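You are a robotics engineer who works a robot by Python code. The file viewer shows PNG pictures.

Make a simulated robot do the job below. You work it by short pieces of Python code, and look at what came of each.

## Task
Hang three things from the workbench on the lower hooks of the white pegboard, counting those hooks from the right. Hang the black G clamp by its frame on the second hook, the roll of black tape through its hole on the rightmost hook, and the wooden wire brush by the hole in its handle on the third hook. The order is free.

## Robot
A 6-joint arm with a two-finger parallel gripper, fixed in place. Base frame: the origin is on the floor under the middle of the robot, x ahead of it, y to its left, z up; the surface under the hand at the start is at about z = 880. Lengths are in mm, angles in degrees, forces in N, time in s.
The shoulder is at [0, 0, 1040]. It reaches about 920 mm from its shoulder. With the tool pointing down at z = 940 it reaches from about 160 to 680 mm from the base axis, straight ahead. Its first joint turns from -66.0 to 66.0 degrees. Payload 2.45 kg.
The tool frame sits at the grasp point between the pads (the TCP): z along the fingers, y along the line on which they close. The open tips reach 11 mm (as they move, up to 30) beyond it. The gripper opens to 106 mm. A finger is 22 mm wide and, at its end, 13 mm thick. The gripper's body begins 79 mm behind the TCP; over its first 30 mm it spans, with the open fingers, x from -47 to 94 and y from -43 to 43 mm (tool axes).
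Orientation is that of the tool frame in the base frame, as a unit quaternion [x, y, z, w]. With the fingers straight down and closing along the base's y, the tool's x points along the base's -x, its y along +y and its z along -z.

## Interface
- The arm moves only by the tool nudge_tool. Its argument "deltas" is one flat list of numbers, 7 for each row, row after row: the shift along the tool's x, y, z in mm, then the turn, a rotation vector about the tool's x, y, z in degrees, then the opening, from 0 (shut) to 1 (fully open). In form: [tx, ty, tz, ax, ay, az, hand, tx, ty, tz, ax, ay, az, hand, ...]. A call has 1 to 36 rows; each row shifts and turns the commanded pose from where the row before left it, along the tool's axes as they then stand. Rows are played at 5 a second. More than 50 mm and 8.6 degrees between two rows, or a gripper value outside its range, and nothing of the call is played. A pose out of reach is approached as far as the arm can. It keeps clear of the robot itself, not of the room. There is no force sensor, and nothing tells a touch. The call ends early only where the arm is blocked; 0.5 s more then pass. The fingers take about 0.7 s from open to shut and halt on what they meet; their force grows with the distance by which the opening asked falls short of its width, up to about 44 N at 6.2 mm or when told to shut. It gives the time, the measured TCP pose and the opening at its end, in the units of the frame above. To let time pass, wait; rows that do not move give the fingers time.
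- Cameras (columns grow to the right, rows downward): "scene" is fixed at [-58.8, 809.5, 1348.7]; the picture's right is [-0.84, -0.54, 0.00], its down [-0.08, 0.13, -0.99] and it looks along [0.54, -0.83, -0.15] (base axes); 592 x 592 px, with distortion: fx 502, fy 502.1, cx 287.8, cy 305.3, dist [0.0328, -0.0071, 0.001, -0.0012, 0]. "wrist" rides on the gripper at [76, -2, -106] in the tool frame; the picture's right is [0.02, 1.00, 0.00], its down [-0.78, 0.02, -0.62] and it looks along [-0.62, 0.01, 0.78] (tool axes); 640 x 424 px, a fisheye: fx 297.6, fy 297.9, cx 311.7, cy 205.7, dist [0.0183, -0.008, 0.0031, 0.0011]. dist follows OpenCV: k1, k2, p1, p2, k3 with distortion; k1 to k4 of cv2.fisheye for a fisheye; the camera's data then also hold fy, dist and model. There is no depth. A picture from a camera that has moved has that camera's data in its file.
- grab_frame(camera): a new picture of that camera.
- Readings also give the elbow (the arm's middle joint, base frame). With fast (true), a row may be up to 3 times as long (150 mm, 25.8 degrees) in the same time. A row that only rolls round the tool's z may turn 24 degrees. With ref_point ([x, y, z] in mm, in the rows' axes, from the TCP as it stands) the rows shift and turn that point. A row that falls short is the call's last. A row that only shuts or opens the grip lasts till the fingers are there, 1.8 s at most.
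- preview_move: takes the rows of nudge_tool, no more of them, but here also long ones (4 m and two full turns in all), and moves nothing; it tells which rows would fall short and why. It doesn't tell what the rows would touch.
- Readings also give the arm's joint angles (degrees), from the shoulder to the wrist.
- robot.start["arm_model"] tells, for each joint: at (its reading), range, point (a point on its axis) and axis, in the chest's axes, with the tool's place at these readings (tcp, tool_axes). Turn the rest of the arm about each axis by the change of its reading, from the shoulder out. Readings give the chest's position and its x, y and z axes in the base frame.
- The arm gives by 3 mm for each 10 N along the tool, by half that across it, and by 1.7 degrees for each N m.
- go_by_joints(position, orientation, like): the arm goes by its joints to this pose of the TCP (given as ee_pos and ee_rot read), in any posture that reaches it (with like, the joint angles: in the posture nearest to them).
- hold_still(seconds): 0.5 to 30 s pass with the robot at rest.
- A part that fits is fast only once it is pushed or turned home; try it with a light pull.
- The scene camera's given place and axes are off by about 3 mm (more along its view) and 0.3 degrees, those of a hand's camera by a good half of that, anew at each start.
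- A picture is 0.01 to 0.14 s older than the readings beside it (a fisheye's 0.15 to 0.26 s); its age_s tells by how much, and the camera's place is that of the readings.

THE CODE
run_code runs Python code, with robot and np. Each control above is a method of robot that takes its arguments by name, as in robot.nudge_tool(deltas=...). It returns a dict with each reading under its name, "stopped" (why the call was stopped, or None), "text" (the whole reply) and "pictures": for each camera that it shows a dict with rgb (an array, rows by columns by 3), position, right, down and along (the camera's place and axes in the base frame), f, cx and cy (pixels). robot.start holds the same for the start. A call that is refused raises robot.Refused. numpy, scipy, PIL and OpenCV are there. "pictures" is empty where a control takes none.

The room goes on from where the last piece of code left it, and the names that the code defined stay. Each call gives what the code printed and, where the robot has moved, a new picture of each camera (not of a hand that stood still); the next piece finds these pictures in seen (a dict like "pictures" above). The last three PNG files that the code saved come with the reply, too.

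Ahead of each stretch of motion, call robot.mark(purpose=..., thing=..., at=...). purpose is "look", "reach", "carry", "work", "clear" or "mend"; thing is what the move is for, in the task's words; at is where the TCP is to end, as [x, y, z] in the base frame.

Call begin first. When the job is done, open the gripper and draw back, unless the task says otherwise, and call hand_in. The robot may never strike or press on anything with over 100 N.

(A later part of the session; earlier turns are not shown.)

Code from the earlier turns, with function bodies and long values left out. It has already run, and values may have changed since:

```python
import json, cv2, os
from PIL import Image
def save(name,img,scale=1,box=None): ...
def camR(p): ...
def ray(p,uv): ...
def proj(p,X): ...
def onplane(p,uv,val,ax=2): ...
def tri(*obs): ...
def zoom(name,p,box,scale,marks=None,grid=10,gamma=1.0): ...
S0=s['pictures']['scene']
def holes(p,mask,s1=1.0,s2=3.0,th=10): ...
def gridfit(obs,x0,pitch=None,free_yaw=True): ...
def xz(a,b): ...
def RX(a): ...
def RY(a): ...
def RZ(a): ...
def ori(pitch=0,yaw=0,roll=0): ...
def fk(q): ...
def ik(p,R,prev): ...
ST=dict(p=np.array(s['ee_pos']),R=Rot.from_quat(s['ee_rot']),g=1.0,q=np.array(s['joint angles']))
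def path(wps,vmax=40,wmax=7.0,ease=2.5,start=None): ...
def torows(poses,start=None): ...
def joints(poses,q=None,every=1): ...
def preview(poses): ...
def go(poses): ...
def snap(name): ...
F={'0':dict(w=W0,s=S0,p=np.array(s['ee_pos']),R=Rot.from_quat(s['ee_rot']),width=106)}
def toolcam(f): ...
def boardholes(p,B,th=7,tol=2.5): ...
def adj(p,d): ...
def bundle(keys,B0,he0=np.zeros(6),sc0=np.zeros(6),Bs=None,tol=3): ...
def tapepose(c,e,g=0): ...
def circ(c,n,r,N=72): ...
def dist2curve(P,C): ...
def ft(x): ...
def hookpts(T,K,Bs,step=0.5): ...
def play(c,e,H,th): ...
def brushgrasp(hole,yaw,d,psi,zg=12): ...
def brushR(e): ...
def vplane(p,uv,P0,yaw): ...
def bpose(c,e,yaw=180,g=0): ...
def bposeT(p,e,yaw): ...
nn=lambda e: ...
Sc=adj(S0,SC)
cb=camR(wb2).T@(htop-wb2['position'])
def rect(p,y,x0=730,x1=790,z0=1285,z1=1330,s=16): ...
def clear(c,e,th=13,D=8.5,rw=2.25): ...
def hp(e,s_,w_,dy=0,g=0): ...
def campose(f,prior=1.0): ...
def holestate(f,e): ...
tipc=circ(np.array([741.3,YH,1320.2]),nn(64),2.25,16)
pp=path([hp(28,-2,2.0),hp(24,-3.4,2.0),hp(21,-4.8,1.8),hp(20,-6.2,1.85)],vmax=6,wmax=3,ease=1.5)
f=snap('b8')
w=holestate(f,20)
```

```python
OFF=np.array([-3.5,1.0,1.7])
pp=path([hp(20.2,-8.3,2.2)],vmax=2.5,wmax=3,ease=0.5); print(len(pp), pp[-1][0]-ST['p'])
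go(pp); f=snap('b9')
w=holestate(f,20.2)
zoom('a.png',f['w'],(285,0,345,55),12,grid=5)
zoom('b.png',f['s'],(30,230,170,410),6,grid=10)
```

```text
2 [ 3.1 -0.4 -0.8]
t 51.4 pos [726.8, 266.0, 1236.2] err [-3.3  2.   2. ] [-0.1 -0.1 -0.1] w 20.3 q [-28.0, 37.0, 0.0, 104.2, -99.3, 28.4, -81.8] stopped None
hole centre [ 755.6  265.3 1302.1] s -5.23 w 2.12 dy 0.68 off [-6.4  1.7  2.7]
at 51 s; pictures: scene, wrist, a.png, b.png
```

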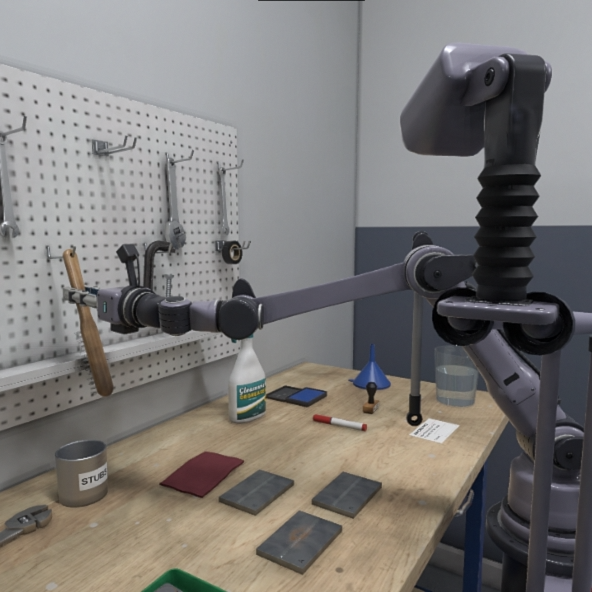

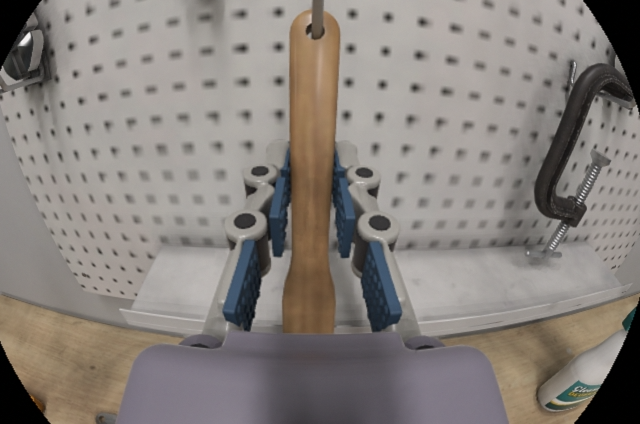

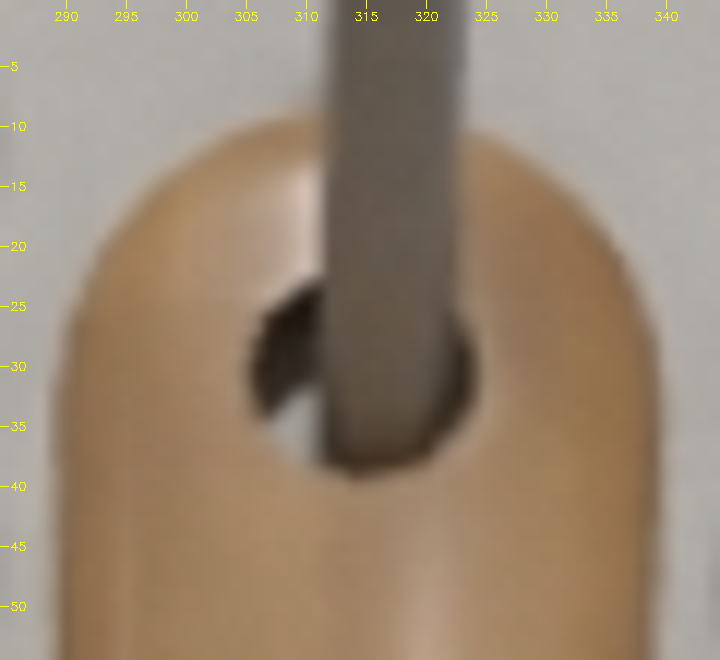

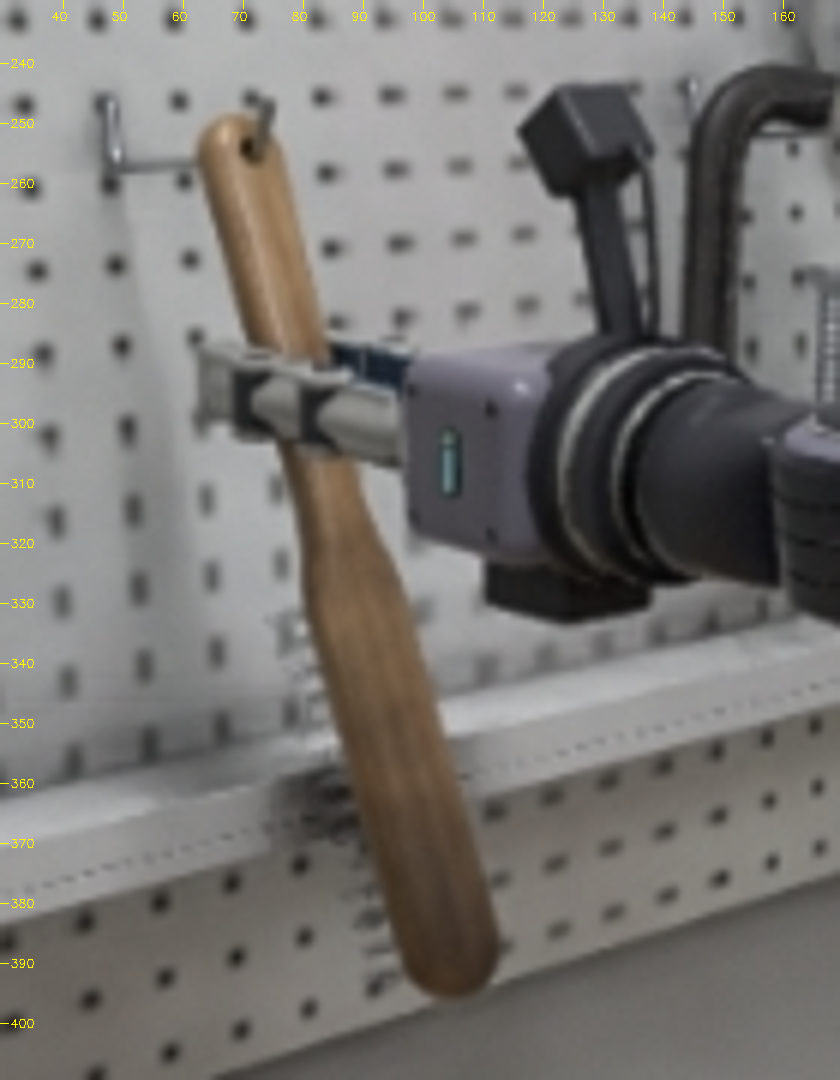

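```python
robot.mark(purpose='clear',thing='wooden wire brush',at=[610,255,1235])
p0=ST['p']+[-1.5,0,0.5]; R0=ST['R']
rel=[(p0,R0,0.17),(p0,R0,0.3),(p0,R0,0.45)]
pp=rel+path([(p0+[-60,0,-2],R0,0.7),(np.array([610,255,1235.]),R0,1.0)],vmax=28,ease=2,start=rel[-1])
go(pp); f=snap('b10')
zoom('a.png',f['w'],(200,0,440,330),4,grid=20)
zoom('b.png',f['s'],(30,220,270,410),5,grid=20)
```

```text
t 54.0 pos [606.5, 256.5, 1234.2] err [-3.5  1.5 -0.8] [-0.2 -0.2  0.2] w 106.1 q [-33.8, 18.2, 0.0, 114.6, -98.0, 33.9, -83.6] stopped None
at 54 s; pictures: scene, wrist, a.png, b.png
```

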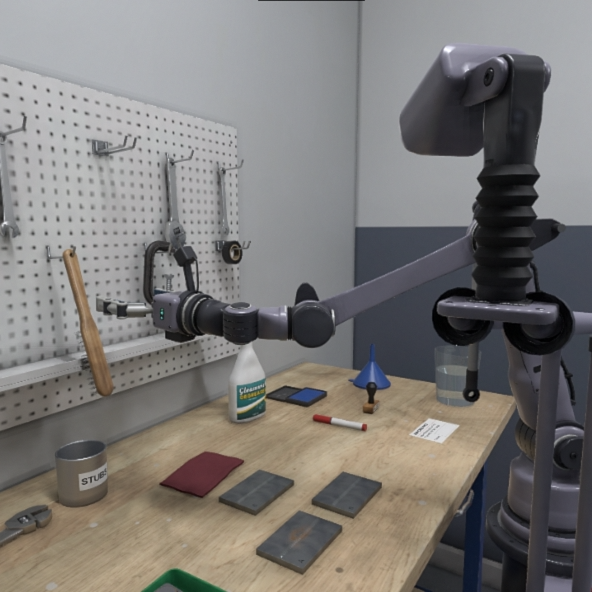

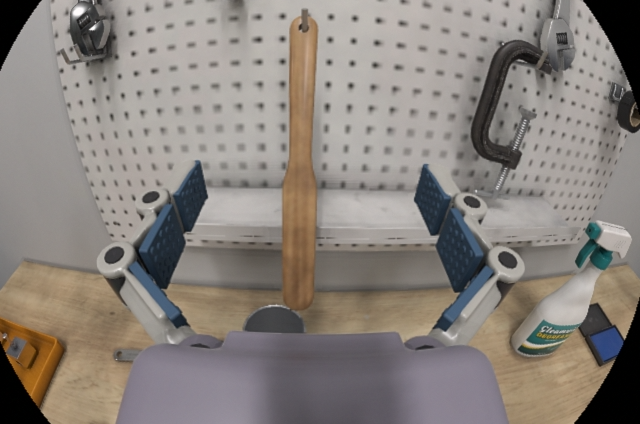

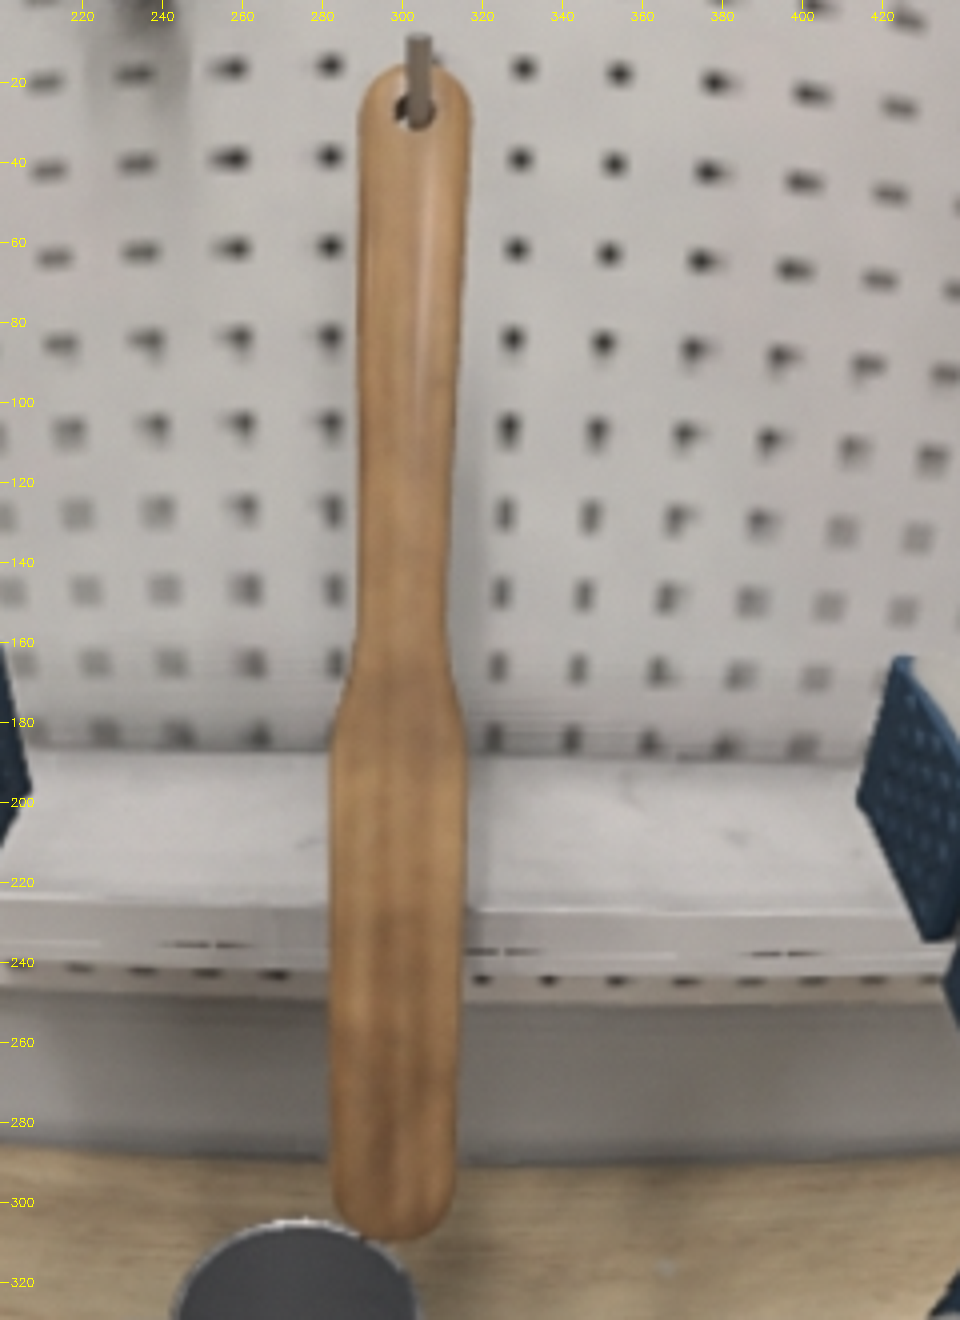

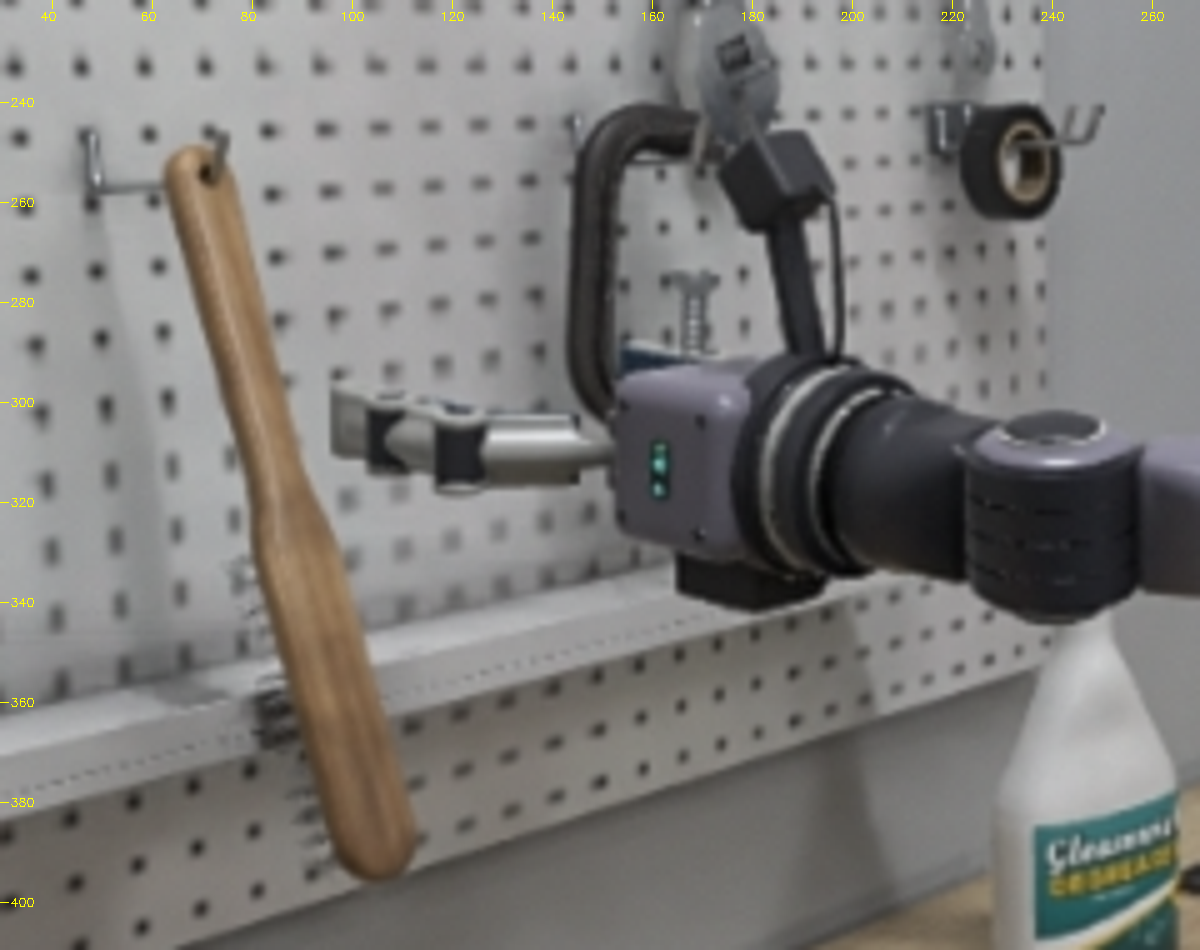

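```python
robot.hold_still(seconds=3); f=snap('end')
def diff(a,b):
    a=cv2.GaussianBlur(a.astype(np.float32),(0,0),1); b=cv2.GaussianBlur(b.astype(np.float32),(0,0),1); b*=a.mean()/b.mean()
    return np.clip(np.abs(a-b).max(2)*4,0,255).astype(np.uint8)
Image.fromarray(np.hstack([diff(F['b10']['s']['rgb'],f['s']['rgb']),diff(S0['rgb'],f['s']['rgb'])])).save('a.png')
print('wrist change',np.percentile(diff(F['b10']['w']['rgb'],f['w']['rgb']),99.9)/4)
zoom('b.png',f['w'],(440,0,640,230),5,grid=0)
```

```text
wrist change 63.75
at 57 s; pictures: scene, wrist, a.png, b.png
```

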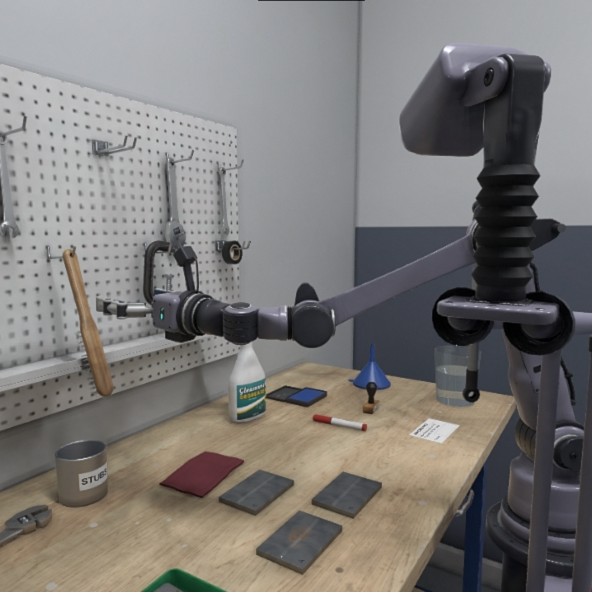

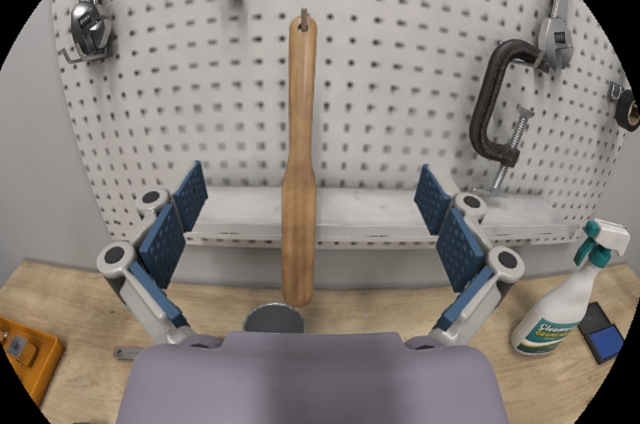

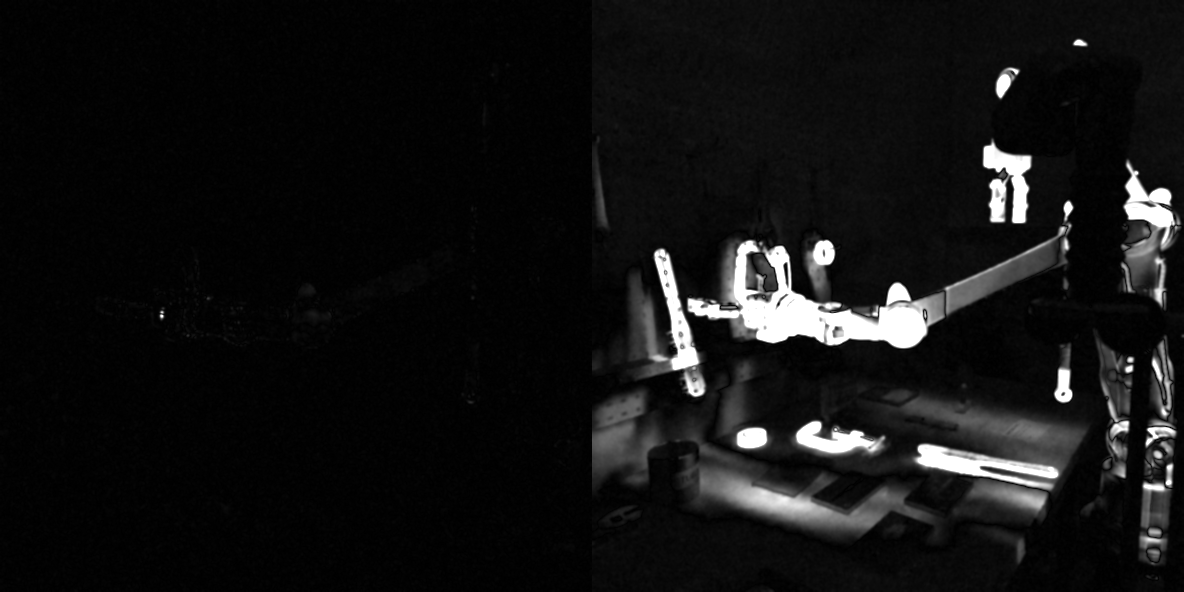

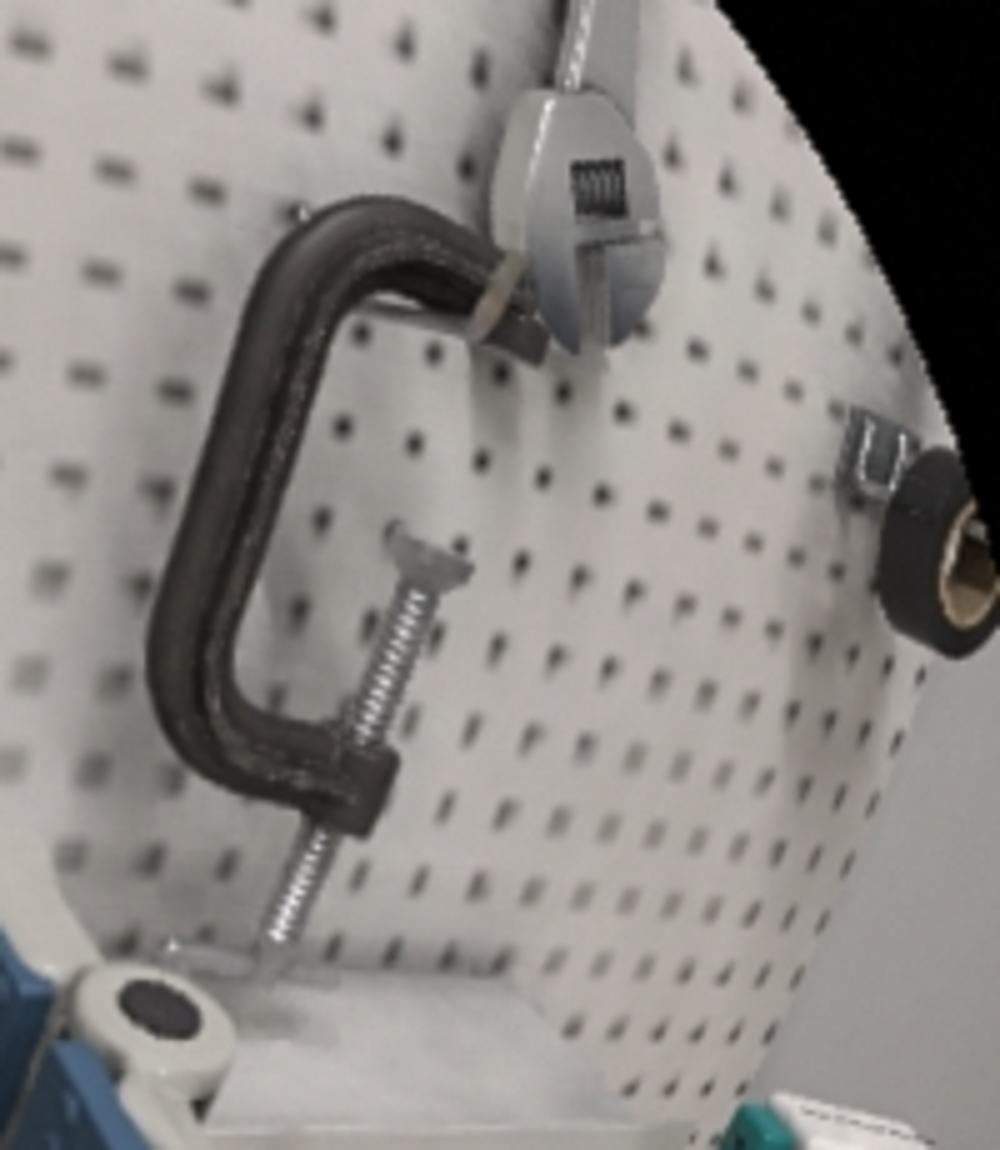

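Request:
hand_in()

```text
Handed in.
```

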